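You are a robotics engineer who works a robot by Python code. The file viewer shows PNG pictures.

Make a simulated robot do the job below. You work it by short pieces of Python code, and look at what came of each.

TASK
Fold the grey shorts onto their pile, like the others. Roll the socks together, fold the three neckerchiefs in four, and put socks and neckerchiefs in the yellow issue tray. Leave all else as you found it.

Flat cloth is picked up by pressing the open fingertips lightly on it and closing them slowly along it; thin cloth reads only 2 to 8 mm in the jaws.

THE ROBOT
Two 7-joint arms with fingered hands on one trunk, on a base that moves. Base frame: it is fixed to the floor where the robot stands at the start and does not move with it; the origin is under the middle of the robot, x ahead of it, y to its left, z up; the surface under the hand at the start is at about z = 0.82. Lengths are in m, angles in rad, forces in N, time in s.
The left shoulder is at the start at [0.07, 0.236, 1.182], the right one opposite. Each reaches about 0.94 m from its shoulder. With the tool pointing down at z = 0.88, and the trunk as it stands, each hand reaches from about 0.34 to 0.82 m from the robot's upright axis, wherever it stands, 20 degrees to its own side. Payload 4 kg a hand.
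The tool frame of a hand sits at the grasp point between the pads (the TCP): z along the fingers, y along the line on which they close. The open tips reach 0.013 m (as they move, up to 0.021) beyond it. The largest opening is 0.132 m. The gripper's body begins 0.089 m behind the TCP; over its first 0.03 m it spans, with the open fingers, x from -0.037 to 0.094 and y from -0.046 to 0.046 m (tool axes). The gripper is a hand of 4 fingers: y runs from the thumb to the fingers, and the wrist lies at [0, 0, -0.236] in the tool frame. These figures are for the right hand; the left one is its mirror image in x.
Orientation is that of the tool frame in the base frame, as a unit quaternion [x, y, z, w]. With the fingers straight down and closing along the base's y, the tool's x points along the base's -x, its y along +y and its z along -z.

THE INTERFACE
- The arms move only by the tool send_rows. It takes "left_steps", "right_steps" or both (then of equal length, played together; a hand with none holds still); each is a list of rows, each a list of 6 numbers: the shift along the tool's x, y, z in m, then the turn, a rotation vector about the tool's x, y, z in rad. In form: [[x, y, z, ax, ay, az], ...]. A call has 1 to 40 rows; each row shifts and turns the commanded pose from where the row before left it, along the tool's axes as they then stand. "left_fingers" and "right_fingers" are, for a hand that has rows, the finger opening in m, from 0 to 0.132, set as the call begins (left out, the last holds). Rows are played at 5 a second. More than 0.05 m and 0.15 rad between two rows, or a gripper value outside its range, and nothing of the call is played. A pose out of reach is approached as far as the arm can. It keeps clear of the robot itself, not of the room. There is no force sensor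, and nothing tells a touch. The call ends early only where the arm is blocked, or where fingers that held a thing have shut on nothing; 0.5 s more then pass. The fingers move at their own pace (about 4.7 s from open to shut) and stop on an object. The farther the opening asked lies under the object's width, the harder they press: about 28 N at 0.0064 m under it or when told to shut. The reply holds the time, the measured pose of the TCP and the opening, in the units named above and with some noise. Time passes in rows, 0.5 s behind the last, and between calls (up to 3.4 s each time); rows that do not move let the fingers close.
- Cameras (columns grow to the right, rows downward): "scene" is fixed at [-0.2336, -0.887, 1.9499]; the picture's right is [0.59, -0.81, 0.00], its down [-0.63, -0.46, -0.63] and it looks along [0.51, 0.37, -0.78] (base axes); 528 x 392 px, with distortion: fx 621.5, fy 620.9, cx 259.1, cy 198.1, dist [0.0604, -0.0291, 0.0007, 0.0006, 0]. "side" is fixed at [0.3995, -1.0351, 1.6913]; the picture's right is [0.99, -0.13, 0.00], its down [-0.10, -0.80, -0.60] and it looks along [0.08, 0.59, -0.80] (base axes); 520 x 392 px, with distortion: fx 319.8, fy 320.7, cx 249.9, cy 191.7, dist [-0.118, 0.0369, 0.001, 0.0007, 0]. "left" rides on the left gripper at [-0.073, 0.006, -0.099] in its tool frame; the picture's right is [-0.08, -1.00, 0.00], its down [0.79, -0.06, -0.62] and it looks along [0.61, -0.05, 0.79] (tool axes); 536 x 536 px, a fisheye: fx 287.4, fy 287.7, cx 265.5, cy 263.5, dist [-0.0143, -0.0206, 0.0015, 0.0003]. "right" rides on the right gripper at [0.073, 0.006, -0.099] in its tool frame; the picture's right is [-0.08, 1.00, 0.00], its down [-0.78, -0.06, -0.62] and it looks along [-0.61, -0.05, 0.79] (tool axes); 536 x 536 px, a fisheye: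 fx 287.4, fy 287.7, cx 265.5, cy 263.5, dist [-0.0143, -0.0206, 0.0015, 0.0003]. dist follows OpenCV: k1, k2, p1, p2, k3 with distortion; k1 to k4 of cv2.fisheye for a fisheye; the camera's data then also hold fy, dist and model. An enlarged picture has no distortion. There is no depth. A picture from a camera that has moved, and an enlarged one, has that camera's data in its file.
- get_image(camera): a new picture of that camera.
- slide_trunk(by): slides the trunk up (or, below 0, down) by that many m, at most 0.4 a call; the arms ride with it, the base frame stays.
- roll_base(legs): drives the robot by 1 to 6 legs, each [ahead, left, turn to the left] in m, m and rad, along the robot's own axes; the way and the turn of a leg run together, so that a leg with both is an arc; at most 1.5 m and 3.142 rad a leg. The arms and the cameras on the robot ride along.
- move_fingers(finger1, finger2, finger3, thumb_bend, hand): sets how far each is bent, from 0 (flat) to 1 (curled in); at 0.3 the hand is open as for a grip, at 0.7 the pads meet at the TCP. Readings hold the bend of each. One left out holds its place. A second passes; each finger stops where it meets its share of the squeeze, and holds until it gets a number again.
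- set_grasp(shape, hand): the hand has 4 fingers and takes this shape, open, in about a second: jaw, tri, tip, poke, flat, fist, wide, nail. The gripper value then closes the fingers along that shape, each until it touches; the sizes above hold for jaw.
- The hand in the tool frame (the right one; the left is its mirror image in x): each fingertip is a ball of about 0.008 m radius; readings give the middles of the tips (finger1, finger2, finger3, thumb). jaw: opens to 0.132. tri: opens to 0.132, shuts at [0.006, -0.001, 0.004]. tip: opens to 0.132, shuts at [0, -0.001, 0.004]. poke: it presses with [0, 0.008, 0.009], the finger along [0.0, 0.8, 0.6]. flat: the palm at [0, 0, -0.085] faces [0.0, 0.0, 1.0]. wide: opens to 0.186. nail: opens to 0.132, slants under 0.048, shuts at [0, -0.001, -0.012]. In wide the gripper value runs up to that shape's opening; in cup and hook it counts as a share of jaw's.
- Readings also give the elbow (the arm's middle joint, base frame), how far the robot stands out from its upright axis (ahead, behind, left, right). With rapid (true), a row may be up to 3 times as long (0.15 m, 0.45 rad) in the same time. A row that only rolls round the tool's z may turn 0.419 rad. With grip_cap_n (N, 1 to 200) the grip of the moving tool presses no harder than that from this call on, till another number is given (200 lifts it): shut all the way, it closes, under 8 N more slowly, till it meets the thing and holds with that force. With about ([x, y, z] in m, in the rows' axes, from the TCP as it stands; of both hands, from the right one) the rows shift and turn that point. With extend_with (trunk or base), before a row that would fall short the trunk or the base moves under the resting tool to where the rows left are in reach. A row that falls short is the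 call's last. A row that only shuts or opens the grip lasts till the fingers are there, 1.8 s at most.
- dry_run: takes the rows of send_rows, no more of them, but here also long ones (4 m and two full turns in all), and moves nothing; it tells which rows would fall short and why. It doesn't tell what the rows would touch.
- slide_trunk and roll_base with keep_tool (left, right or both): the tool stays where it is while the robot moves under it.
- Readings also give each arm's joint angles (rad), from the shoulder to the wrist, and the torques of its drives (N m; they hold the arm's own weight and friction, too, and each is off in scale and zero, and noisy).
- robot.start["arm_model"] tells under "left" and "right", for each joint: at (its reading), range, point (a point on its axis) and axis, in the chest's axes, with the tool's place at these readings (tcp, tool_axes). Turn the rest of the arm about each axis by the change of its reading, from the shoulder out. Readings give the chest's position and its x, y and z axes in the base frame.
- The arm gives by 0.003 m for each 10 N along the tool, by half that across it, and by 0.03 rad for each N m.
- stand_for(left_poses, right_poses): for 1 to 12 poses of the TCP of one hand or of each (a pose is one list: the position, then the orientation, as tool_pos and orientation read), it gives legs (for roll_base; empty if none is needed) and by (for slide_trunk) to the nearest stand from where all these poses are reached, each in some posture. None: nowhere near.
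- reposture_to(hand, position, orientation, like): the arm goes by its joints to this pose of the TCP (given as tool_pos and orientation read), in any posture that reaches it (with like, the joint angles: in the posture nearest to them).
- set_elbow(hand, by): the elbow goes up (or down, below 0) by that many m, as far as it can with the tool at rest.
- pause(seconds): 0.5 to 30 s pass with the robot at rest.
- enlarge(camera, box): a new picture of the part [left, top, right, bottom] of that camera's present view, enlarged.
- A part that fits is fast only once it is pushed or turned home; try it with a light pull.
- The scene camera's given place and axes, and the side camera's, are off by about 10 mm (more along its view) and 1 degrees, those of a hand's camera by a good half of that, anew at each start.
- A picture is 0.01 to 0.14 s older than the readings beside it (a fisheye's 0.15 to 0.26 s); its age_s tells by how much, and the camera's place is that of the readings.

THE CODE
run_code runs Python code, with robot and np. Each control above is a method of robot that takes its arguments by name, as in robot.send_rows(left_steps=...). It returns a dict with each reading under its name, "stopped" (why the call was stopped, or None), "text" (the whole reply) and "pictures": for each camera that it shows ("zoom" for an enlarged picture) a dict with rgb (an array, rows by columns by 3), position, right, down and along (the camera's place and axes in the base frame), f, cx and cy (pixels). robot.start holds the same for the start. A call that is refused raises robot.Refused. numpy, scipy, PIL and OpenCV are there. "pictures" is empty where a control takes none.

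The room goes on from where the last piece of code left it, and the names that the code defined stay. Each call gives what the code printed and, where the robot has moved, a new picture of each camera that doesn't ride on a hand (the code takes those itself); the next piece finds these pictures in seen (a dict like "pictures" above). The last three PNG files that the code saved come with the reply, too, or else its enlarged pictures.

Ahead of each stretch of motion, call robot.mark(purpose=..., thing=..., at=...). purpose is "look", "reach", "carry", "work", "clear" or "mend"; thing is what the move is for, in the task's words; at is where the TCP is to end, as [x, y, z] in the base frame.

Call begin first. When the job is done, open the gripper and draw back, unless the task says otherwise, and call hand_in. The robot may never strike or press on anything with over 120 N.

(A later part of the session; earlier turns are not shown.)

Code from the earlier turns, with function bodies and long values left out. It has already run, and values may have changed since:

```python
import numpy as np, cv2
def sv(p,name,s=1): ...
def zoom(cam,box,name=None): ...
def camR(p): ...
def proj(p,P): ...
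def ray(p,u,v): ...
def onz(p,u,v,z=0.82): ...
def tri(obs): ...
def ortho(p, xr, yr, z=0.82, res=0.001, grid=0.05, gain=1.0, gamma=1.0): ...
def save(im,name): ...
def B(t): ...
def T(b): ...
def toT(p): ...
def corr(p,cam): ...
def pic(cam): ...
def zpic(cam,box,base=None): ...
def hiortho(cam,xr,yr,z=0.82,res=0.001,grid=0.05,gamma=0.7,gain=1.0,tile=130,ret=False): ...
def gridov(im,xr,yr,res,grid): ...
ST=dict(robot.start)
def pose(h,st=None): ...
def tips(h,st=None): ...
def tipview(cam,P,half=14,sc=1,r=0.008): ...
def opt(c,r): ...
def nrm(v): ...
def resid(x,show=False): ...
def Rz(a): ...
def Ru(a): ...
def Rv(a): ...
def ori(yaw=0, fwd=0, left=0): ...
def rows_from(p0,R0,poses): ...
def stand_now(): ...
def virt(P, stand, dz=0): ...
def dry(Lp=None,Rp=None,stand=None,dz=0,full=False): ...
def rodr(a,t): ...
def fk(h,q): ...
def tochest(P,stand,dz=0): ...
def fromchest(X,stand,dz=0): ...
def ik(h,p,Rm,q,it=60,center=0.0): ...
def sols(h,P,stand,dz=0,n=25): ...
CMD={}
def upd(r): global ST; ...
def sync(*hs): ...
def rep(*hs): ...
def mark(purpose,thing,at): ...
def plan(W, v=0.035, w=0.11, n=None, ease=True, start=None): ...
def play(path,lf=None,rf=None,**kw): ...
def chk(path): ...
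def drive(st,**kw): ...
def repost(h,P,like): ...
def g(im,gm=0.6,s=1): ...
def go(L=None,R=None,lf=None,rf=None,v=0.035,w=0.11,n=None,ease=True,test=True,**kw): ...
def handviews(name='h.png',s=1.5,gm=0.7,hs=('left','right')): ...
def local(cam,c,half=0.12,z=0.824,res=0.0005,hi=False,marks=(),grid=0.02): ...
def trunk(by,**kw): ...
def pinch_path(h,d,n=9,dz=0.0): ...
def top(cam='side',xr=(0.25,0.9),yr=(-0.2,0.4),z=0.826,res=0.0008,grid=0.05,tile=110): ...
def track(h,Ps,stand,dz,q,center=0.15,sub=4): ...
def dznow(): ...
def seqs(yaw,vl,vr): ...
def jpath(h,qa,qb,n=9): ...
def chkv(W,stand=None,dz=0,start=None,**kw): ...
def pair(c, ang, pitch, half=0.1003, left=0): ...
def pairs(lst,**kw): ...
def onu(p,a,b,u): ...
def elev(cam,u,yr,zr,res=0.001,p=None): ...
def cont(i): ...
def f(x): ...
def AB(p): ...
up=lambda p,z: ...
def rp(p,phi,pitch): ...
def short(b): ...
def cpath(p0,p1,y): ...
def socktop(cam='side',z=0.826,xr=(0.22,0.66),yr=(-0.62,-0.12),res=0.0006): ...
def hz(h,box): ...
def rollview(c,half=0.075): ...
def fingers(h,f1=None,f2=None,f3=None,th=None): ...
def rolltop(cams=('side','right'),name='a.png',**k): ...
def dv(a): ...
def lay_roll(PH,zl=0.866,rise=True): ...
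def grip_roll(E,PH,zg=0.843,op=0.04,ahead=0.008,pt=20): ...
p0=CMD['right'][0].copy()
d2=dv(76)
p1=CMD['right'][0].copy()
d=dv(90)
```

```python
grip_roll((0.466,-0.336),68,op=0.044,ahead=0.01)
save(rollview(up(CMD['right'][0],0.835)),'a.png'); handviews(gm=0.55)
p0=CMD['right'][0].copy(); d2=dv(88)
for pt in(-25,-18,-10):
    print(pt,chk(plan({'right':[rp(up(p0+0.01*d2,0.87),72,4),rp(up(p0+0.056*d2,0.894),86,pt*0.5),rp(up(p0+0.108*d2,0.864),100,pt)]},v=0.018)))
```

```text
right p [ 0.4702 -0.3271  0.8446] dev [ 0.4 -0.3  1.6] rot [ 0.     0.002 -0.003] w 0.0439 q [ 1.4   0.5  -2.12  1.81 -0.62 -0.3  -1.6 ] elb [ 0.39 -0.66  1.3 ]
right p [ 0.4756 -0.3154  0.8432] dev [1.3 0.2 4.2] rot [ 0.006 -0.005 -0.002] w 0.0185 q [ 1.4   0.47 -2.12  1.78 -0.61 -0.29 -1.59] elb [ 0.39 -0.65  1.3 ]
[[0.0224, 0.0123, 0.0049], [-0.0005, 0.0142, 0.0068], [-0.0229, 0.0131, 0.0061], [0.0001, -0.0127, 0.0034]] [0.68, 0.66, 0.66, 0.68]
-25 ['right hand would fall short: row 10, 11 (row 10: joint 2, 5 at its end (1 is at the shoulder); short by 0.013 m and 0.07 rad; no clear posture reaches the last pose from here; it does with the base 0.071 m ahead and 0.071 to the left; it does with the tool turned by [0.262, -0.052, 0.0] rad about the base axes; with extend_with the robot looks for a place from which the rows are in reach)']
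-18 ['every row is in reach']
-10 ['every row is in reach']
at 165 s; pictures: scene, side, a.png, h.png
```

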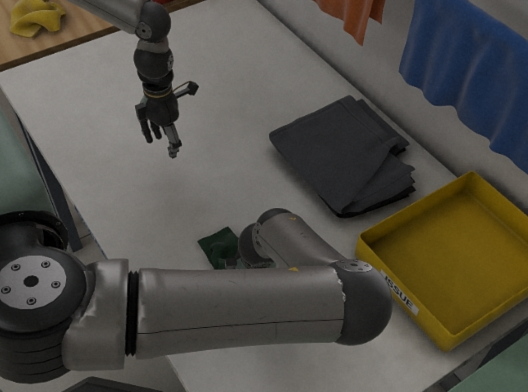

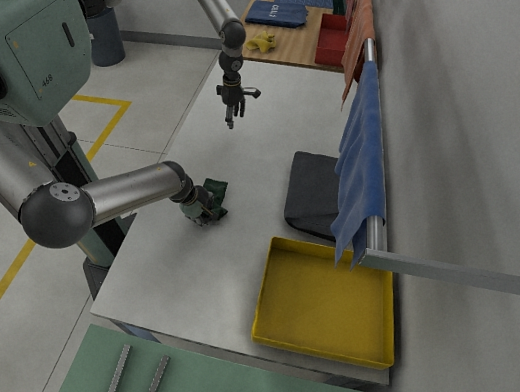

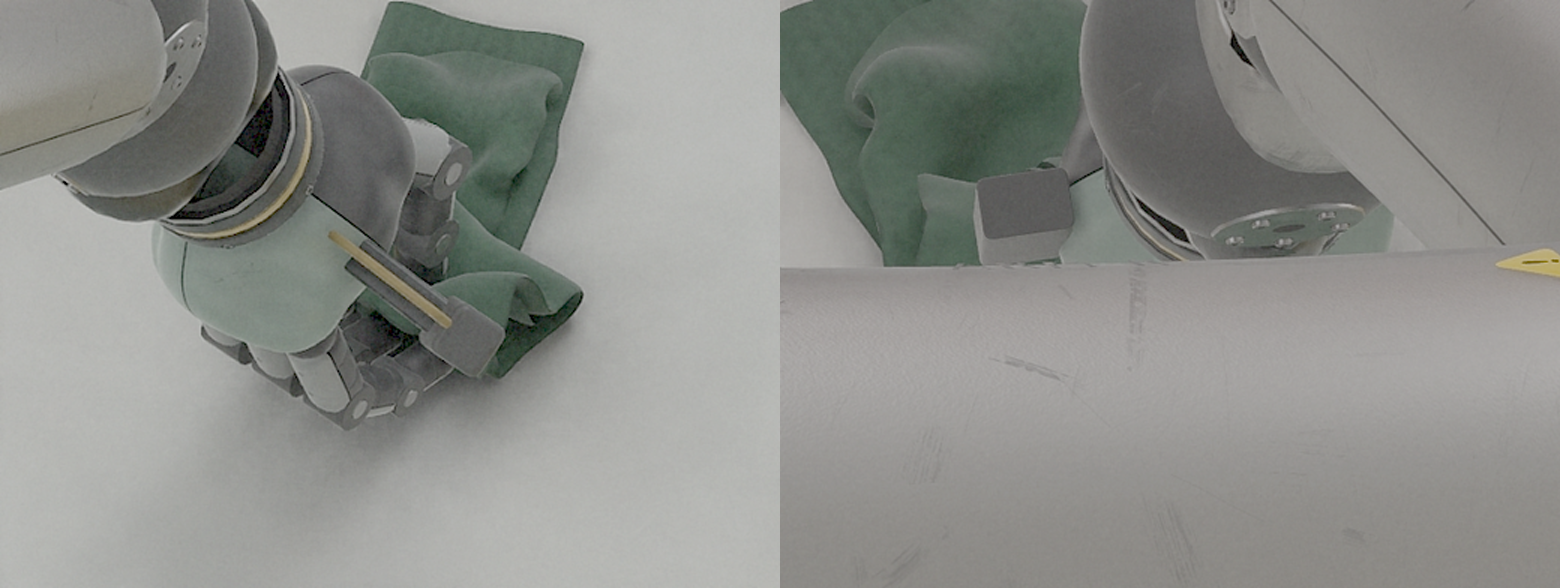

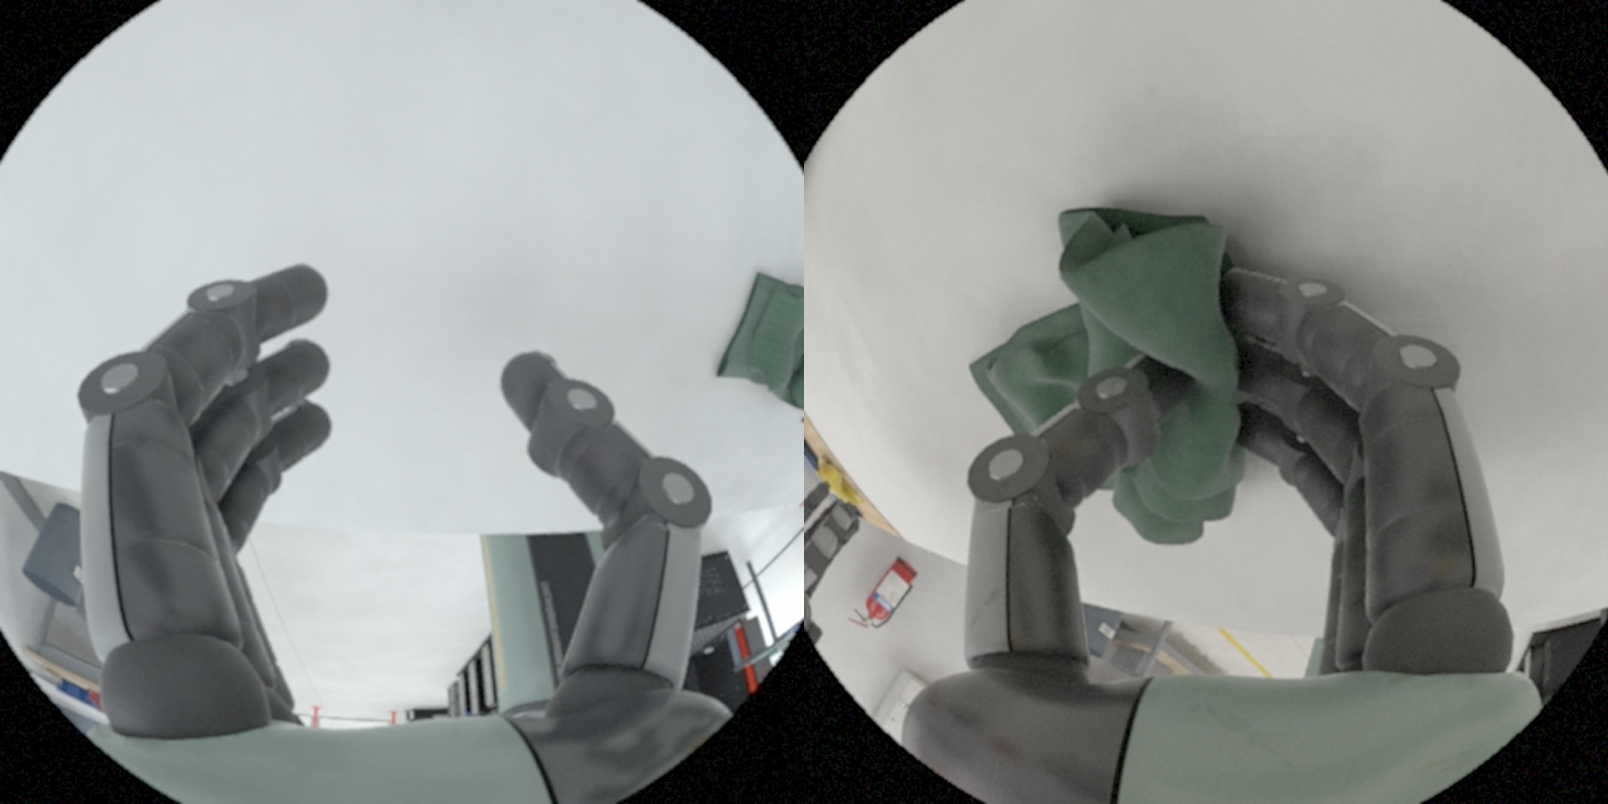

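```python
mark('work','socks',up(p0+0.104*d2,0.866))
r=go(R=[rp(up(p0+0.01*d2,0.87),72,4),rp(up(p0+0.054*d2,0.893),86,-9),rp(up(p0+0.104*d2,0.866),100,-17)],v=0.018); rep('right')
save(rollview(up(p0+0.06*d2,0.835)),'b.png')
p1=CMD['right'][0].copy(); d=dv(98)
go(R=[rp(up(p1+0.012*d,0.868),99,-6),rp(up(p1+0.028*d,0.867),98,8)],rf=0.04,n=8,ease=False)
go(R=[rp(up(p1+0.02*d,0.892),96,12),rp(up(p1-0.04*d+[-0.014,0,0],0.9),92,18)],v=0.02); rep('right')
rolltop(z=0.84,xr=(0.36,0.58),yr=(-0.38,-0.1),cams=('side','right','left')); handviews(gm=0.55)
```

```text
right p [ 0.4792 -0.2108  0.8656] dev [ 1.3  0.9 -0.4] rot [-0.002  0.003 -0.001] w 0.0193 q [ 1.44 -0.41 -2.19  1.03 -1.31  0.1  -1.83] elb [ 0.38 -0.36  1.31]
right p [ 0.4701 -0.2509  0.8999] dev [ 0.6  0.4 -0.1] rot [ 0.002 -0.005  0.006] w 0.0403 q [ 1.46  0.32 -1.97  1.72 -0.84 -0.1  -1.84] elb [ 0.42 -0.6   1.32]
at 171 s; pictures: scene, side, b.png, a.png, h.png
```

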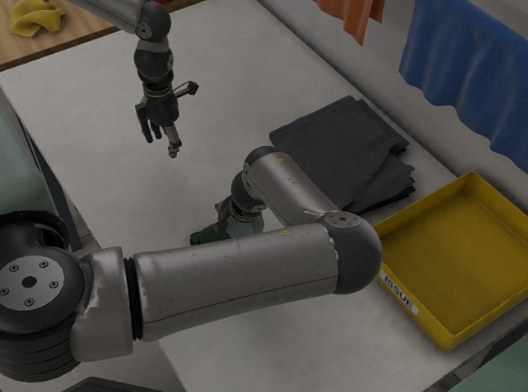

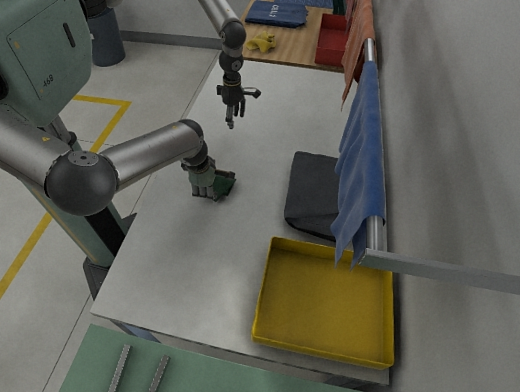

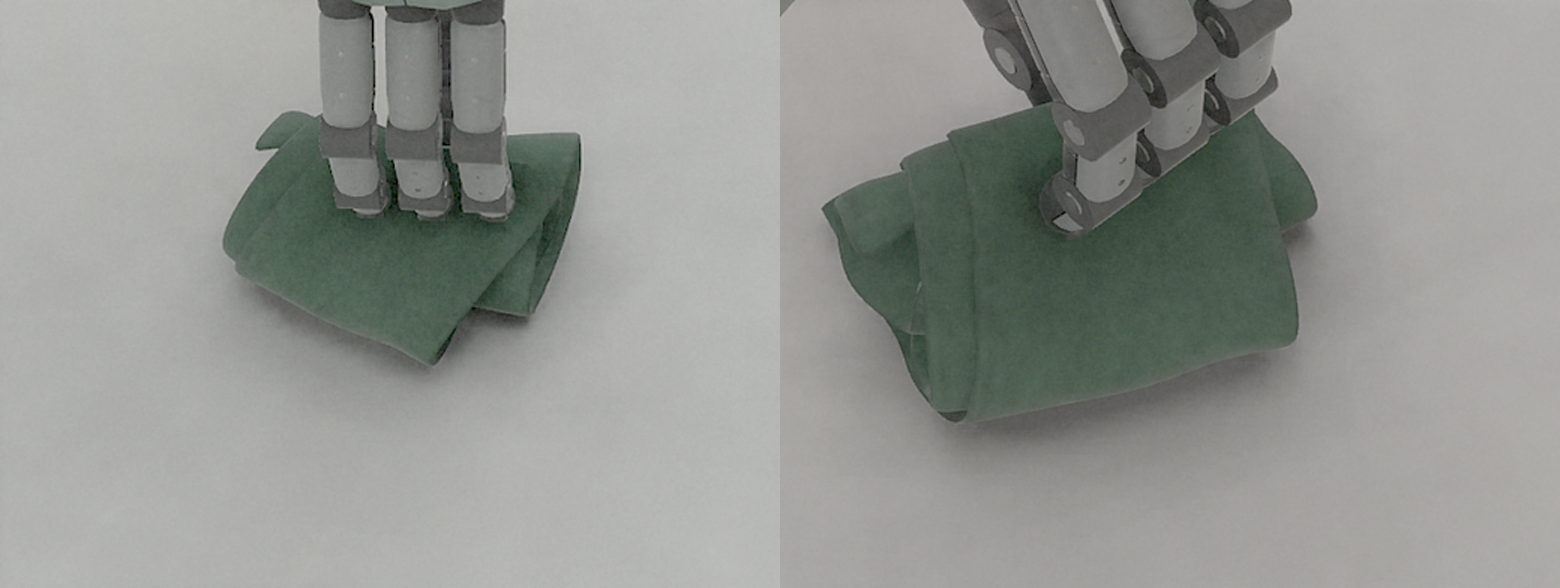

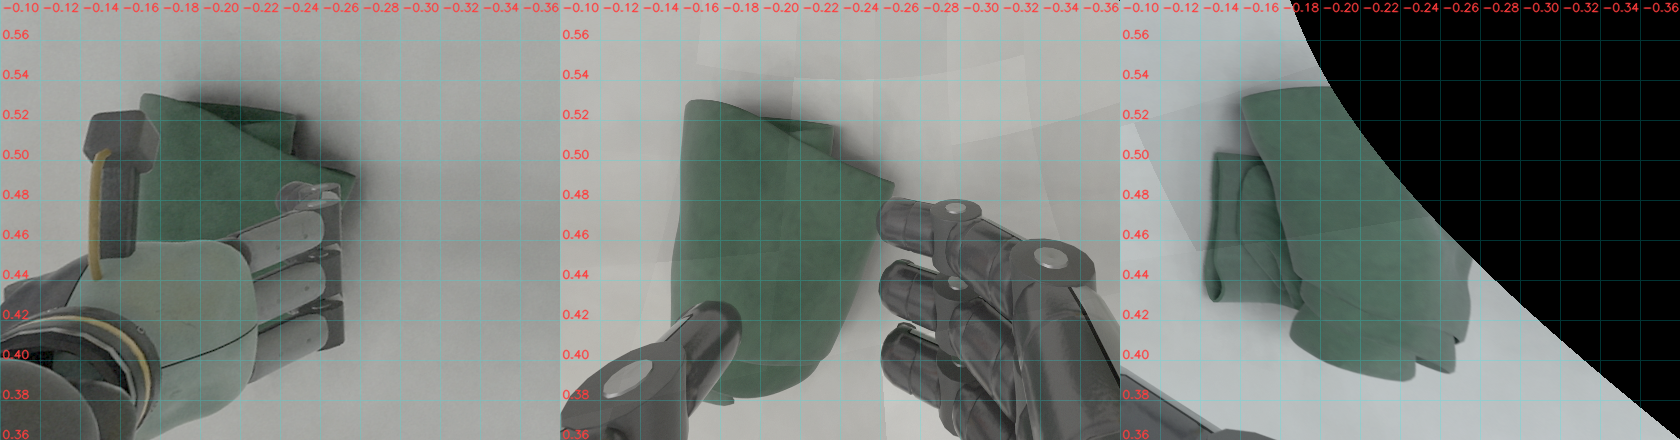

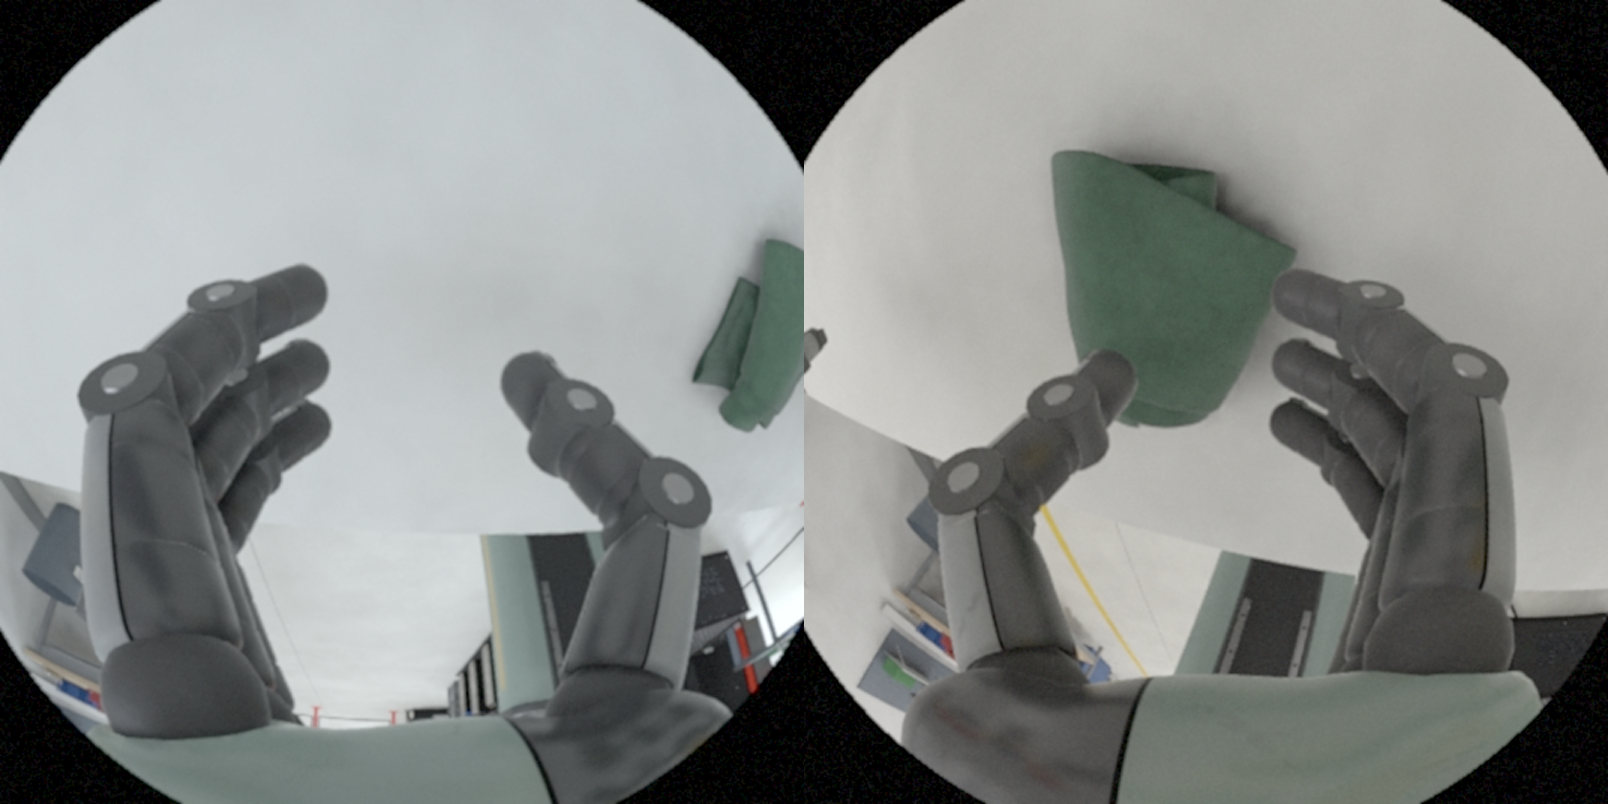

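```python
def pr(c,ang,pitch,half,tw=0):
    M=Rz(ang); c=np.asarray(c,float); Rm=Rz(ang+tw)@ori(90,pitch)
    return (c+M@[0,half,0],Rm),(c-M@[0,half,0],Rm)
def prs(lst):
    o=[pr(*a) for a in lst]; return [a[0] for a in o],[a[1] for a in o]
def plan_all(vc,C,a1=-45):
    H=0.155; C=np.r_[C,0]; d=dv(a1); O=C-0.0875*d; Fd=C+0.0875*d
    A=[((0.62,vc,1.08),0,80,H),((0.75,vc,1.17),0,130,H),((0.81,vc,1.22),0,135,H),((0.70,vc,1.28),0,95,H),((0.56,(vc+C[1])/2,1.30),-10,55,H)]
    Bq=[(up(O,1.17),a1,35,H,10),(up(Fd+0.02*d,0.99),a1,30,H,10),(up(O+0.02*d,0.845),a1,38,H,10),(up(O-0.03*d,0.88),a1,38,H,10)]
    D=[(up(C,0.88),a1+90,0,0.0625),(up(C,0.833),a1+90,0,0.0625),(up(C,1.03),a1+70,30,0.0625)]
    return A,Bq,D
for st,C in(((0.02,0.08,0),(0.55,0.08)),((0.02,0.10,0),(0.56,0.06)),((0.0,0.10,-5),(0.55,0.08))):
  for dz in(0,):
    A,Bq,D=plan_all(-0.015,C)
    for nm,seq in(('A',A),('AB',[A[0],A[-1]]+Bq),('D',[A[0],Bq[-1]]+D)):
        Lw,Rw=prs(seq); n=len(plan({'left':[virt(P,st,dz) for P in Lw],'right':[virt(P,st,dz) for P in Rw]},v=0.05,w=0.148)['left'])
        print(st,dz,nm,n,[x[:230] for x in chkv({'left':Lw,'right':Rw},stand=st,dz=dz,v=0.05,w=0.148)])
```

```text
(0.02, 0.08, 0) 0 A 34 ['left hand would fall short: row 15 (row 15: joint 5, 7 at its end (1 is at the shoulder); short by 0.009 m and 0.07 rad; another posture of the arm reaches the last pose; with extend_with the robot looks for a place from which the', 'right hand would fall short: row 33, 34 (row 33: joint 4, 6 at its end (1 is at the shoulder); short by 0.012 m and 0.035 rad; the last pose is in reach with the trunk moved by -0.05 m; with extend_with the robot looks for a place']
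(0.02, 0.08, 0) 0 AB 48 ['left hand would fall short: row 10, 11, 12, 14, 15, 16, 17, 18, 19, 20, 21, 22, 23, 24 (row 10: joint 5, 7 at its end (1 is at the shoulder); short by 0.026 m and 0.035 rad; another posture of the arm reaches the last pose; with e', 'right hand would fall short: row 12, 13, 14, 15, 16, 17, 18, 19, 24 (row 12: joint 4 at its end (1 is at the shoulder); short by 0.046 m and 0.07 rad; the last pose is in reach with the trunk moved by 0.05 m; with extend_with the ']
(0.02, 0.08, 0) 0 D 64 ['left hand would fall short: row 14, 15, 16, 17, 18, 19, 20 (row 14: joint 3 at its end (1 is at the shoulder); short by 0.019 m and 0.07 rad; the last pose is in reach with the trunk moved by -0.1 m; with extend_with the robot loo', 'right hand would fall short: row 14, 15, 16, 17, 18, 19, 20, 21, 22, 23, 27, 31, 32 (row 14: joint 5, 7 at its end (1 is at the shoulder); short by 0.023 m and 0.052 rad; another posture of the arm reaches the last pose; with exte']
(0.02, 0.1, 0) 0 A 34 ['left hand would fall short: row 14, 15 (row 14: joint 5, 7 at its end (1 is at the shoulder); short by 0.006 m and 0.052 rad; another posture of the arm reaches the last pose; with extend_with the robot looks for a place from whic', 'right hand would fall short: row 33, 34 (row 33: joint 4, 5 at its end (1 is at the shoulder); short by 0.012 m and 0.035 rad; the last pose is in reach with the trunk moved by -0.05 m; with extend_with the robot looks for a place']
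(0.02, 0.1, 0) 0 AB 49 ['left hand would fall short: row 10, 11, 12, 13, 14, 15, 16, 17, 18, 19, 20, 21, 22, 23, 24, 25 (row 10: joint 5, 7 at its end (1 is at the shoulder); short by 0.017 m and 0.07 rad; another posture of the arm reaches the last pose;', "right hand would fall short: row 12, 13, 14, 15, 16, 17, 18, 19, 25 (row 12: the arm would meet the robot's body; short by 0.022 m and 0.035 rad; another posture of the arm reaches the last pose; with extend_with the robot looks f"]
(0.02, 0.1, 0) 0 D 63 ['right hand would fall short: row 14, 15, 16, 17, 18, 19, 20, 21, 22, 30, 31, 32 (row 14: joint 5, 7 at its end (1 is at the shoulder); short by 0.02 m and 0.035 rad; another posture of the arm reaches the last pose; with extend_wi']
(0.0, 0.1, -5) 0 A 35 ['left hand would fall short: row 15 (row 15: joint 5, 7 at its end (1 is at the shoulder); short by 0.008 m and 0.07 rad; another posture of the arm reaches the last pose; with extend_with the robot looks for a place from which the', 'right hand would fall short: row 35 (row 35: joint 6 at its end (1 is at the shoulder); short by 0.012 m and 0.035 rad; another posture of the arm reaches the last pose; with extend_with the robot looks for a place from which the ']
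(0.0, 0.1, -5) 0 AB 49 ['left hand would fall short: row 10, 11, 12, 13, 14, 15, 16, 17, 18, 19, 20, 21, 22, 23, 24, 25 (row 10: joint 5, 7 at its end (1 is at the shoulder); short by 0.014 m and 0.07 rad; another posture of the arm reaches the last pose;', 'right hand would fall short: row 23, 24, 25 (row 23: the arm would meet the other arm; short by 0.024 m and 0.017 rad; another posture of the arm reaches the last pose; with extend_with the robot looks for a place from which the r']
(0.0, 0.1, -5) 0 D 64 ['left hand would fall short: row 14, 15, 16, 17, 18 (row 14: joint 3 at its end (1 is at the shoulder); short by 0.006 m and 0.017 rad; another posture of the arm reaches the last pose; with extend_with the robot looks for a place ', 'right hand would fall short: row 15, 16, 17, 18, 19, 20, 21, 22, 23, 31, 32 (row 15: joint 5, 7 at its end (1 is at the shoulder); short by 0.053 m and 0.087 rad; another posture of the arm reaches the last pose; with extend_with ']
at 171 s; pictures: scene, side
```

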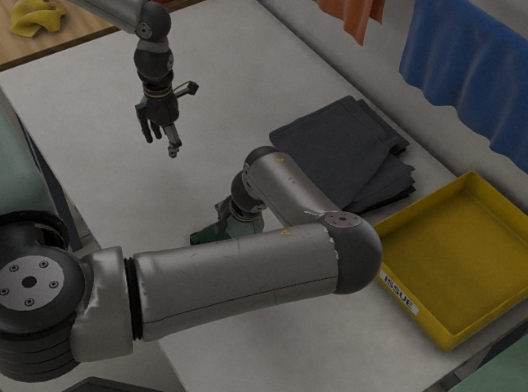

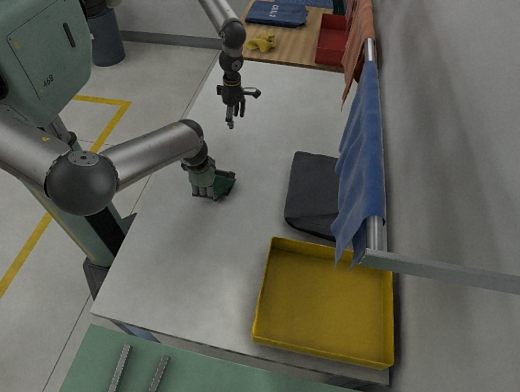

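```python
rep()
a=pic('scene'); b=pic('side')
print(a.keys())
save(g(a['rgb'],1,2),'scene.png'); save(g(b['rgb'],1,2),'side.png')
```

```text
left p [0.4748 0.0347 0.9197] dev [ 0.1  1.5 -0.3] rot [-0.001  0.004  0.003] w 0.049 q [ 1.54  0.98 -1.97  1.87 -1.17 -0.13 -2.27] elb [0.3  0.23 1.35]
right p [ 0.4701 -0.2509  0.8999] dev [ 0.6  0.4 -0.1] rot [ 0.002 -0.005  0.006] w 0.0403 q [ 1.46  0.32 -1.97  1.72 -0.84 -0.1  -1.84] elb [ 0.42 -0.6   1.32]
dict_keys(['position', 'right', 'down', 'along', 'f', 'cx', 'cy', 'fy', 'dist', 'model', 'age_s', 'rgb'])
at 171 s; pictures: scene.png, side.png
```

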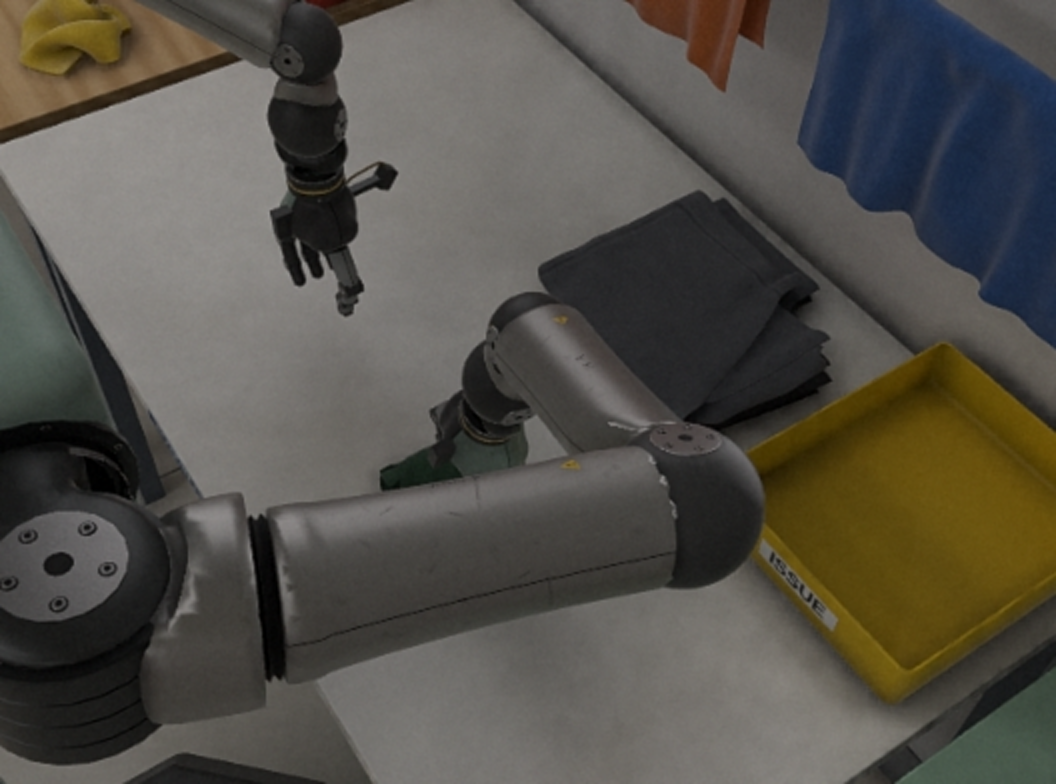

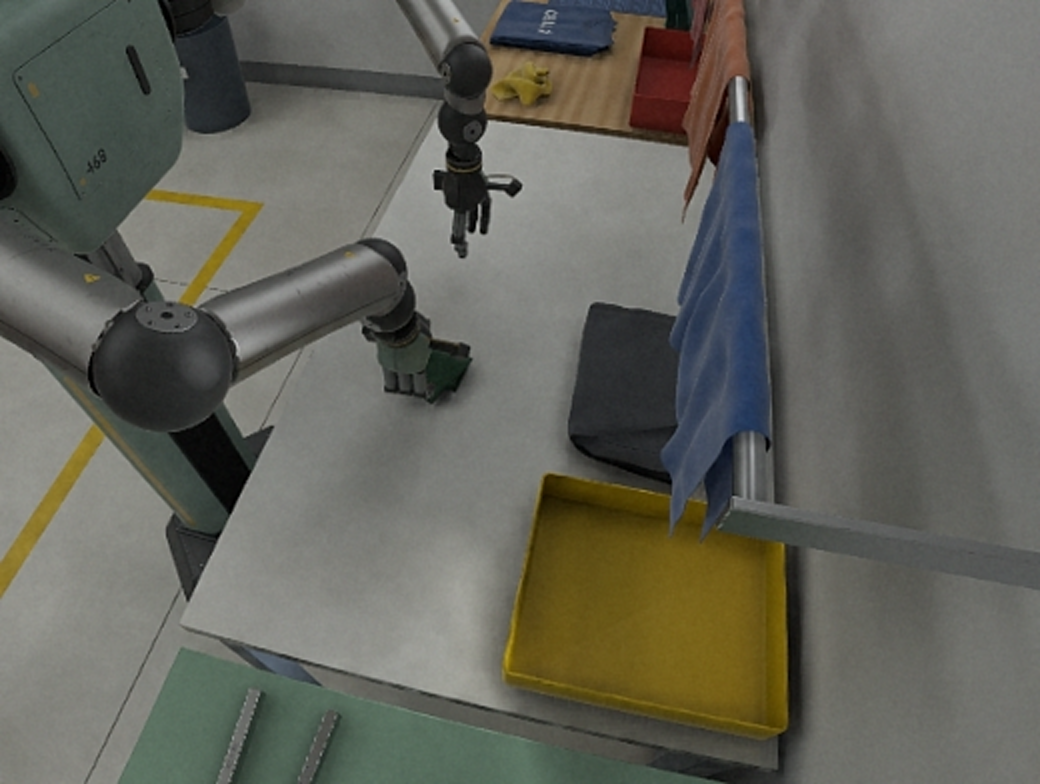

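```python
a=pic('left'); b=pic('right')
save(np.hstack([g(a['rgb'],0.7,1),g(b['rgb'],0.7,1)]),'hands.png')
z=zpic('side',[300,0,420,120]); save(g(z['rgb'],0.7,1),'z1.png')
print(robot.start['pictures'].keys())
s=robot.start['pictures']
save(np.hstack([g(s['left']['rgb'],0.7,1),g(s['right']['rgb'],0.7,1)]),'hands0.png')
```

```text
dict_keys(['scene', 'right', 'left', 'side'])
at 171 s; pictures: hands.png, z1.png, hands0.png
```

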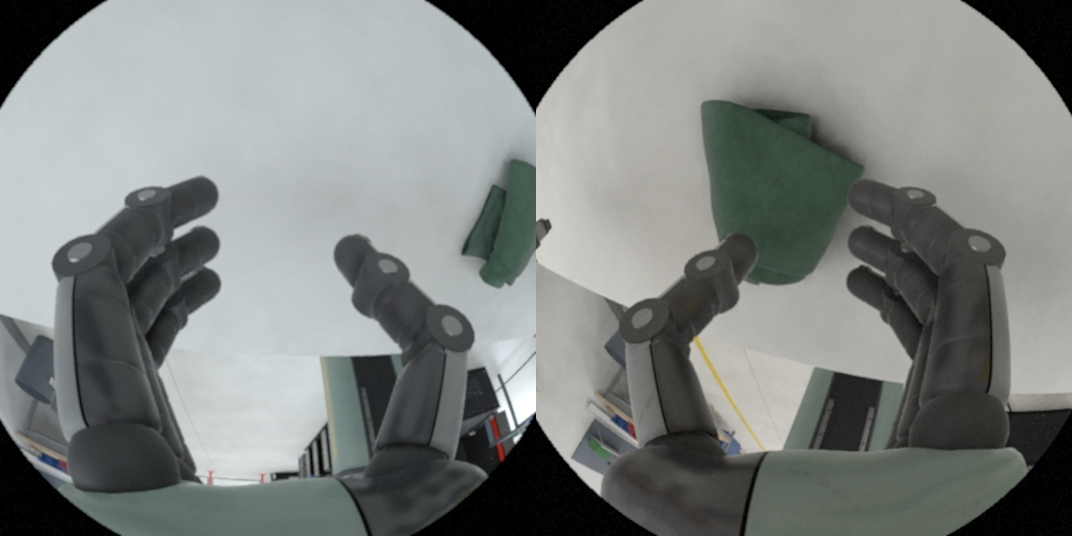

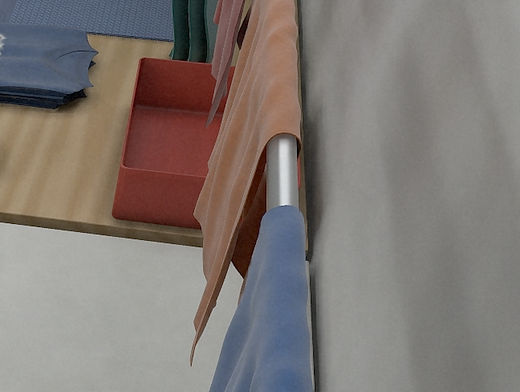

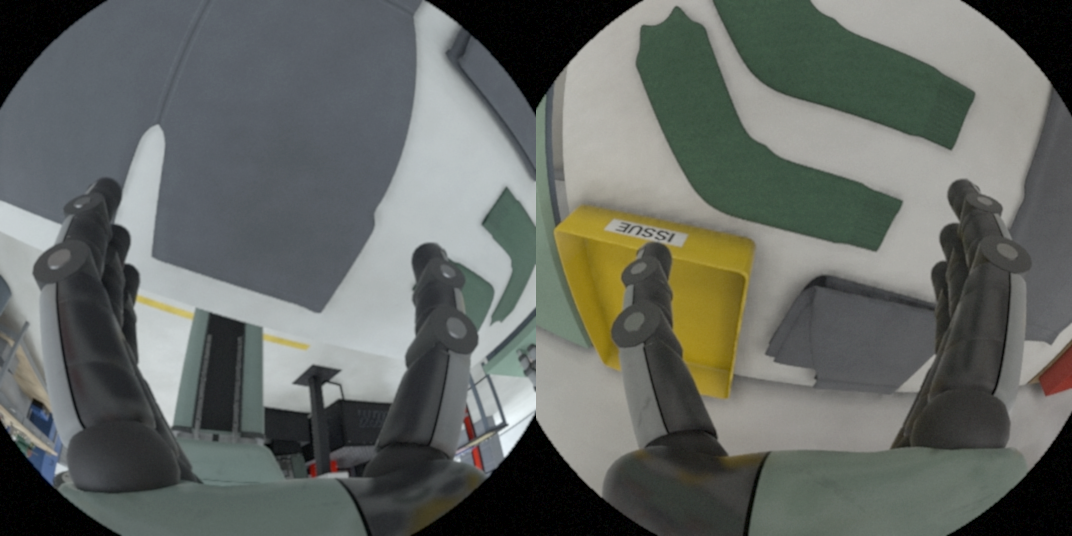

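```python
def short(b): return [l[:260] for l in b]
def cv(lst,stand,dzabs,**kw):
    L,R=lst if isinstance(lst,tuple) else prs(lst)
    try:
        return short(chkv({'left':L,'right':R},stand=stand,dz=dzabs-dznow(),**kw))
    except Exception as e: return ['ERR '+str(e)[:200]]
H=0.155
for dzabs in (0.18,0.08,0.0,-0.08):
  for su in (0.02,-0.06):
    vc=0.0
    A=[((0.60,vc,1.06),0,60,H),((0.75,vc,1.17),0,125,H),((0.81,vc,1.22),0,130,H)]
    print(dzabs,su,cv(A,(su,0,0),dzabs,v=0.045,w=0.14))
```

```text
0.18 0.02 ['left hand would fall short: row 24, 25 (row 24: joint 3, 5 at its end (1 is at the shoulder); short by 0.005 m and 0.0 rad; another posture of the arm reaches the last pose; with extend_with the robot looks for a place from which the rows are in reach)']
0.18 -0.06 ['every row is in reach']
0.08 0.02 ['left hand would fall short: row 17, 18, 19, 20, 21, 22, 24, 25 (row 17: joint 3, 5 at its end (1 is at the shoulder); short by 0.011 m and 0.087 rad; another posture of the arm reaches the last pose; with extend_with the robot looks for a place from which the ', 'right hand would fall short: row 17, 18, 19, 20, 21, 22, 24, 25 (row 17: joint 3, 5 at its end (1 is at the shoulder); short by 0.008 m and 0.07 rad; another posture of the arm reaches the last pose; with extend_with the robot looks for a place from which the ']
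0.08 -0.06 ['every row is in reach']
0.0 0.02 ['left hand would fall short: row 18, 19, 20, 21, 22, 24, 25 (row 18: joint 3, 5 at its end (1 is at the shoulder); short by 0.008 m and 0.07 rad; another posture of the arm reaches the last pose; with extend_with the robot looks for a place from which the rows ', 'right hand would fall short: row 18, 19, 20, 21, 22, 24, 25 (row 18: joint 3, 5 at its end (1 is at the shoulder); short by 0.006 m and 0.052 rad; another posture of the arm reaches the last pose; with extend_with the robot looks for a place from which the row']
0.0 -0.06 ['every row is in reach']
-0.08 0.02 ['left hand would fall short: row 24, 25 (row 24: joint 3, 5 at its end (1 is at the shoulder); short by 0.024 m and 0.017 rad; another posture of the arm reaches the last pose; with extend_with the robot looks for a place from which the rows are in reach)', 'right hand would fall short: row 24, 25 (row 24: joint 3, 5 at its end (1 is at the shoulder); short by 0.025 m and 0.052 rad; another posture of the arm reaches the last pose; with extend_with the robot looks for a place from which the rows are in reach)']
-0.08 -0.06 ['every row is in reach']
at 171 s; pictures: scene, side
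```

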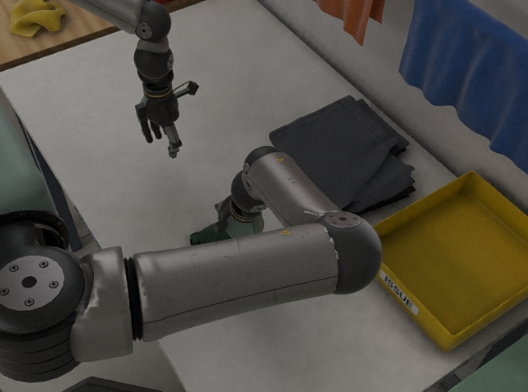

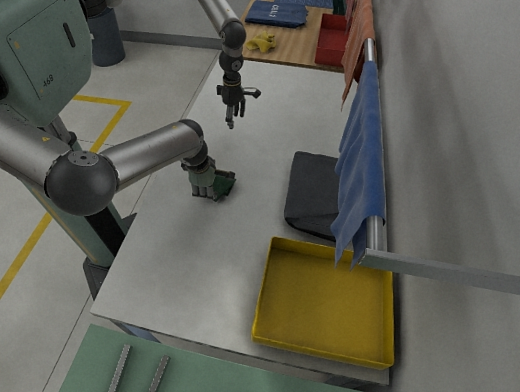

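```python
def tiny(b):
    out=[]
    for l in b:
        if l.startswith('every'): out.append('OK'); continue
        import re
        m=re.match(r'(\w+) hand would fall short: row ([\d, ]+) \(row \d+: ([^;]*); short by ([^;\)]*)',l)
        out.append((m.group(1),m.group(2),m.group(3).replace(' (1 is at the shoulder)',''),m.group(4)) if m else l[:200])
    return out
def cv(lst,stand,dzabs,**kw):
    L,R=lst if isinstance(lst,tuple) else prs(lst)
    kw.setdefault('v',0.045); kw.setdefault('w',0.14)
    try: return tiny(chkv({'left':L,'right':R},stand=stand,dz=dzabs-dznow(),**kw))
    except Exception as e: return ['ERR '+str(e)[:200]]
for dzabs in (0.18,0.05):
  for su in (-0.06,-0.12):
    vc=0.0
    A=[((0.60,vc,1.06),0,60,H),((0.75,vc,1.17),0,125,H),((0.81,vc,1.22),0,130,H),((0.70,vc,1.27),0,100,H),((0.53,vc,1.27),0,65,H),
       ((0.46,vc,1.17),0,50,H),((0.64,vc,0.99),0,40,H),((0.49,vc,0.845),0,40,H),((0.44,vc,0.88),0,40,H)]
    print(dzabs,su,cv(A,(su,0,0),dzabs))
print('centre pinch')
def splay(c,ang,pitch,half,sp=0,tw=0):
    M=Rz(ang); c=np.asarray(c,float)
    return (c+M@[0,half,0],Rz(ang+tw)@ori(90,pitch,-sp)),(c-M@[0,half,0],Rz(ang+tw)@ori(90,pitch,sp))
def sps(lst):
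    o=[splay(*a) for a in lst]; return [a[0] for a in o],[a[1] for a in o]
for half,sp in ((0.0625,0),(0.0625,6),(0.0625,12),(0.075,0),(0.085,0),(0.1,0)):
  for ang in (0,45,90):
    C=(0.56,0,0)
    D=sps([(up(C,0.95),0,0,0.15,0),(up(C,0.90),ang,0,0.13,sp),(up(C,0.833),ang,0,half,sp)])
    print(half,sp,ang,cv(D,(-0.02,0,0),0.15))
```

```text
0.18 -0.06 ['OK']
0.18 -0.12 [('left', '13, 14, 19', 'joint 3 at its end', '0.027 m and 0.087 rad'), ('right', '13, 14', 'joint 7 at its end', '0.009 m and 0.035 rad')]
0.05 -0.06 [('left', '18, 19, 20, 21', "the arm would meet the robot's body", '0.039 m and 0.14 rad'), ('right', '18, 19, 20, 21', "the arm would meet the robot's body", '0.039 m and 0.14 rad')]
0.05 -0.12 ['OK']
centre pinch
0.0625 0 0 ['OK']
0.0625 0 45 ['OK']
0.0625 0 90 [('right', '21, 22, 23, 24, 26, 27', 'joint 3 at its end', '0.009 m and 0.052 rad')]
0.0625 6 0 ['OK']
0.0625 6 45 ['OK']
0.0625 6 90 [('left', '27', 'the arm would meet the other arm', '0.01 m and 0.0 rad'), ('right', '20, 21, 22, 23, 24', 'joint 3 at its end', '0.008 m and 0.052 rad')]
0.0625 12 0 ['OK']
0.0625 12 45 ['OK']
0.0625 12 90 [('right', '20, 21, 22, 23, 24', 'joint 3 at its end', '0.024 m and 0.14 rad')]
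0.075 0 0 ['OK']
0.075 0 45 ['OK']
0.075 0 90 [('right', '21, 22, 23, 24, 26, 27', 'joint 3 at its end', '0.006 m and 0.035 rad')]
0.085 0 0 ['OK']
0.085 0 45 ['OK']
0.085 0 90 [('right', '21, 22, 23, 24, 26, 27', 'joint 3 at its end', '0.004 m and 0.017 rad')]
0.1 0 0 ['OK']
0.1 0 45 ['OK']
0.1 0 90 [('right', '22, 23, 24, 27', 'joint 3 at its end', '0.02 m and 0.14 rad')]
at 171 s; pictures: scene, side
```

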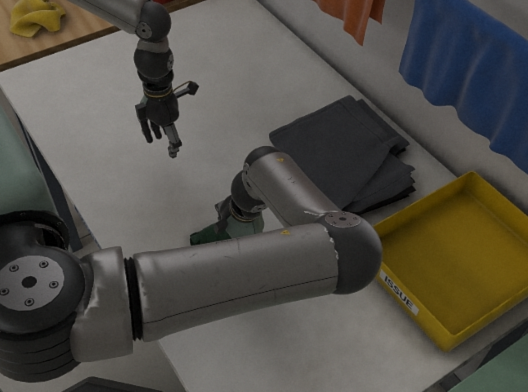

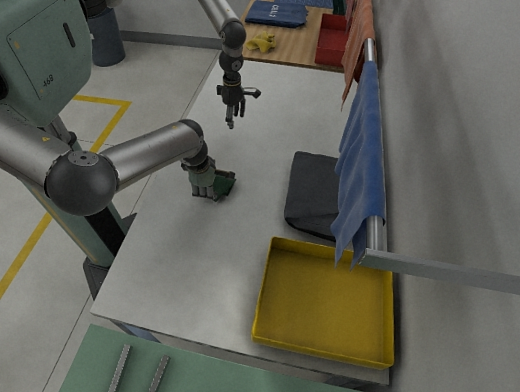

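```python
def seq1(vc,C,a1):
    C=np.r_[C,0]; d=dv(a1); O=C-0.0875*d; Fd=C+0.0875*d
    return [((0.62,vc,1.08),0,70,H),((0.75,vc,1.17),0,125,H),((0.81,vc,1.22),0,130,H),((0.70,vc,1.27),0,100,H),((0.54,(vc+C[1])/2,1.27),a1/3,65,H),
       (up(O,1.17),a1,50,H),(up(Fd,0.99),a1,40,H),(up(O+0.02*d,0.845),a1,40,H),(up(O-0.03*d,0.88),a1,40,H)]
def seq2(C,a1,sg=1,half=0.06):
    C=np.r_[C,0]; d=dv(a1); O=C-0.0875*d; a2=a1+90*sg
    return [(up(O-0.03*d,0.90),a1,40,H),(up(C,0.91),a1+45*sg,15,0.11),(up(C,0.875),a2,0,half),(up(C,0.833),a2,0,half),(up(C,0.95),a2,10,half),(up(C,1.05),a2-30*sg,30,half),(up(C+[0.05,0,0],1.09),0,50,half)]
import itertools
for cu,cvv,a1 in itertools.product((0.57,),(0.0,0.1,0.18),(0,-12,-25)):
    print(cu,cvv,a1,cv(seq1(0,(cu,cvv),a1),(-0.06,0,0),0.18),cv(seq2((cu,cvv),a1),(-0.06,0,0),0.18))
```

```text
0.57 0.0 0 ['OK'] [('left', '14, 17, 18, 19, 20, 21, 22', "the arm would meet the robot's body", '0.014 m and 0.122 rad'), ('right', '14, 15, 16, 17, 23', 'joint 3 at its end', '0.006 m and 0.052 rad')]
0.57 0.0 -12 [('left', '19, 20, 21', "the arm would meet the robot's body", '0.039 m and 0.105 rad')] [('right', '15, 16, 17, 20, 21, 22, 23, 24, 25', 'joint 7 at its end', '0.015 m and 0.122 rad')]
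0.57 0.0 -25 [('left', '18, 19, 20, 21, 22', "the arm would meet the robot's body", '0.012 m and 0.087 rad'), ('right', '17, 19, 20, 21', 'joint 5, 7 at its end', '0.015 m and 0.052 rad')] [('right', '16, 17, 20, 21, 22, 23, 24', 'joint 7 at its end', '0.01 m and 0.087 rad')]
0.57 0.1 0 [('left', '19, 20, 21', "the arm would meet the robot's body", '0.055 m and 0.105 rad')] [('left', '15, 16', 'the arm would meet the other arm', '0.016 m and 0.175 rad'), ('right', '13, 14, 15, 16, 17, 18', 'joint 3 at its end', '0.015 m and 0.122 rad')]
0.57 0.1 -12 [('left', '18, 19, 20, 21, 22', "the arm would meet the robot's body", '0.021 m and 0.087 rad'), ('right', '19, 20', 'joint 6 at its end', '0.017 m and 0.035 rad')] [('left', '15, 16, 17', 'the arm would meet the other arm', '0.006 m and 0.052 rad'), ('right', '14, 15, 16, 17, 18', 'joint 3 at its end', '0.013 m and 0.105 rad')]
0.57 0.1 -25 [('right', '19, 20, 21, 22', 'joint 6 at its end', '0.046 m and 0.105 rad')] [('left', '16', 'the arm would meet the other arm', '0.015 m and 0.157 rad'), ('right', '15, 16, 17, 18', 'joint 2, 3 at its end', '0.015 m and 0.105 rad')]
0.57 0.18 0 [('left', '18, 19, 20, 21, 22', "the arm would meet the robot's body", '0.032 m and 0.105 rad')] [('left', '17, 18', 'the arm would meet the other arm', '0.011 m and 0.017 rad'), ('right', '12, 13, 14, 15, 16, 17, 18', 'joint 2, 3 at its end', '0.013 m and 0.122 rad')]
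0.57 0.18 -12 [('right', '19, 20, 21', 'joint 6 at its end', '0.018 m and 0.035 rad')] [('left', '18, 19', 'the arm would meet the other arm', '0.028 m and 0.052 rad'), ('right', '13, 14, 15, 16, 17, 18, 19, 20', 'joint 2, 3 at its end', '0.012 m and 0.122 rad')]
0.57 0.18 -25 [('right', '19, 20, 21, 22, 23', 'joint 6 at its end', '0.045 m and 0.105 rad')] [('right', '15, 16, 17, 18, 19', "the arm would meet the robot's body", '0.037 m and 0.262 rad')]
at 171 s; pictures: scene, side
```

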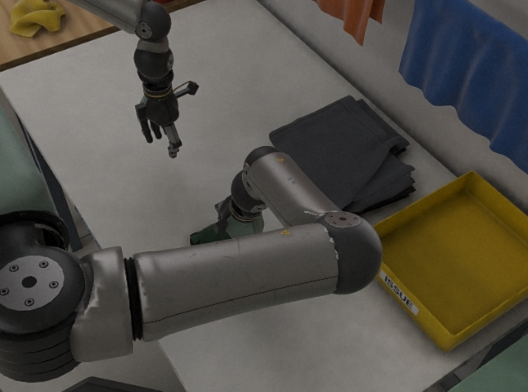

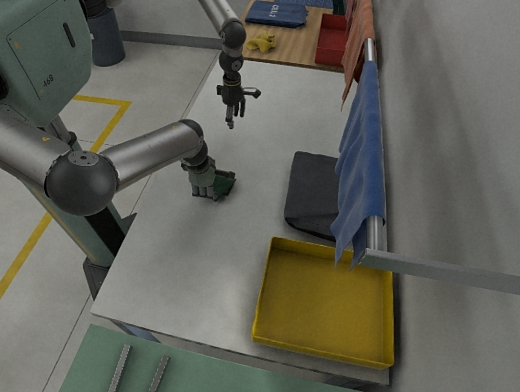

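```python
def seq2b(C,hd,sg=1,half=0.06):
    C=np.r_[C,0]; a2=90*sg
    return [(up(C,0.95),hd,20,H),(up(C,0.92),(hd+a2)/2,8,0.10),(up(C,0.875),a2,0,half),(up(C,0.833),a2,0,half),(up(C,0.95),a2,10,half),(up(C,1.05),(a2+hd)/2,30,half),(up(C,1.09),hd,45,half)]
C=(0.55,0.10)
for hd in (30,45,60):
  for su in (0.05,-0.03):
    for dvv in (0.15,0.3,0.42):
        st=(su,C[1]-dvv,hd); rel=Rz(-hd)@np.array([C[0]-st[0],C[1]-st[1],0])
        print(np.round(st,2),rel[:2].round(2),cv(seq2b(C,hd),st,0.18))
```

```text
[ 0.05 -0.05 30.  ] [ 0.51 -0.12] ['OK']
[ 0.05 -0.2  30.  ] [0.58 0.01] [('right', '24', 'the arm would meet the other arm', '0.016 m and 0.0 rad')]
[ 0.05 -0.32 30.  ] [0.64 0.11] [('right', '20, 21, 22, 23, 24', 'joint 3 at its end', '0.014 m and 0.087 rad')]
[-0.03 -0.05 30.  ] [ 0.58 -0.16] ['OK']
[-0.03 -0.2  30.  ] [ 0.65 -0.03] [('left', '22', 'the arm would meet the other arm', '0.009 m and 0.07 rad'), ('right', '22, 23, 24', 'the arm would meet the other arm', '0.009 m and 0.07 rad')]
[-0.03 -0.32 30.  ] [0.71 0.07] [('right', '18, 19, 20, 21, 22, 23, 24', 'joint 3 at its end', '0.023 m and 0.122 rad')]
[ 0.05 -0.05 45.  ] [ 0.46 -0.25] [('left', '14, 15, 16, 17, 18, 19, 20, 21, 22', "the arm would meet the robot's body", '0.043 m and 0.122 rad'), ('right', '22', 'joint 4 at its end', '0.011 m and 0.122 rad')]
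[ 0.05 -0.2  45.  ] [ 0.57 -0.14] ['OK']
[ 0.05 -0.32 45.  ] [ 0.65 -0.06] [('left', '22', 'the arm would meet the other arm', '0.009 m and 0.052 rad'), ('right', '22, 23', 'the arm would meet the other arm', '0.015 m and 0.087 rad')]
[-0.03 -0.05 45.  ] [ 0.52 -0.3 ] [('left', '13, 14, 15, 16, 17, 18, 19, 20, 21, 22, 23, 24, 25', 'joint 2, 5 at its end', '0.027 m and 0.157 rad')]
[-0.03 -0.2  45.  ] [ 0.62 -0.2 ] [('left', '12, 13, 14, 15, 16, 17, 18', "the arm would meet the robot's body", '0.029 m and 0.175 rad')]
[-0.03 -0.32 45.  ] [ 0.71 -0.11] [('left', '22, 23, 30, 31, 32', "the arm would meet the robot's body", '0.008 m and 0.052 rad'), ('right', '21, 22, 23', 'joint 7 at its end', '0.02 m and 0.122 rad')]
[ 0.05 -0.05 60.  ] [ 0.38 -0.36] [('left', '13, 14, 15, 16, 17, 18, 19, 20, 21, 22, 23, 24, 25, 26', 'joint 2, 5 at its end', '0.033 m and 0.14 rad'), ('right', '25, 26', 'joint 4, 5 at its end', '0.005 m and 0.035 rad')]
[ 0.05 -0.2  60.  ] [ 0.51 -0.28] [('left', '13, 14, 15, 16, 17, 18, 19, 20, 21, 22, 23', 'joint 2, 5 at its end', '0.011 m and 0.052 rad')]
[ 0.05 -0.32 60.  ] [ 0.61 -0.22] [('left', '12, 13, 14, 15, 16, 17, 18', 'joint 2 at its end', '0.025 m and 0.105 rad')]
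[-0.03 -0.05 60.  ] [ 0.42 -0.43] [('left', '13, 14, 15, 16, 17, 18, 19, 20, 21, 22, 23, 24, 25, 26, 27, 28', 'joint 2, 5 at its end', '0.03 m and 0.105 rad')]
[-0.03 -0.2  60.  ] [ 0.55 -0.35] [('left', '13, 14, 15, 16, 17, 18, 19, 20, 21, 22, 23, 24, 25, 26', 'joint 2 at its end', '0.026 m and 0.122 rad')]
[-0.03 -0.32 60.  ] [ 0.65 -0.29] [('left', '12, 13, 14, 15, 16, 17, 18, 19, 20, 21, 22, 23', "the arm would meet the robot's body", '0.019 m and 0.087 rad')]
at 171 s; pictures: scene, side
```

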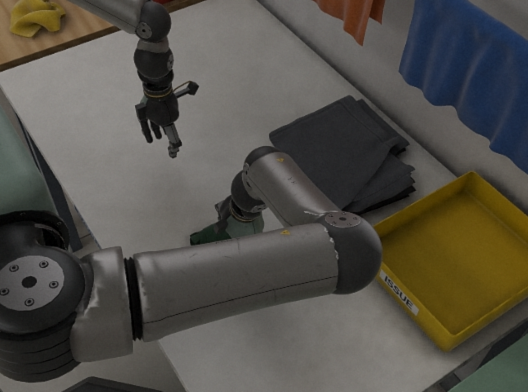

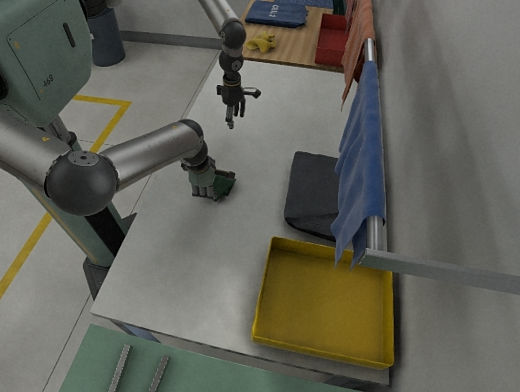

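```python
print({k:ST[k] for k in ST if 'stand' in k or 'out' in k})
zs=zpic('side',[235,215,415,385]); zc=zpic('scene',[350,150,528,370])
save(g(zs['rgb'],0.7,2),'a.png'); save(g(zc['rgb'],0.6,2),'b.png')
print(zs['rgb'].shape,zc['rgb'].shape)
zb=zpic('scene',[380,0,528,190]); save(g(zb['rgb'],0.6,2),'c.png')
```

```text
{'stands out': [0.56, 0.29, 0.59, 0.39], "left joints allow a turn about the tool's z of": [0.698, -5.236], "right joints allow a turn about the tool's z of": [5.061, -1.396], 'right hand out of reach, approached as far as the arm can': 'row 1'}
(392, 520, 3) (393, 528, 3)
at 171 s; pictures: a.png, b.png, c.png
```

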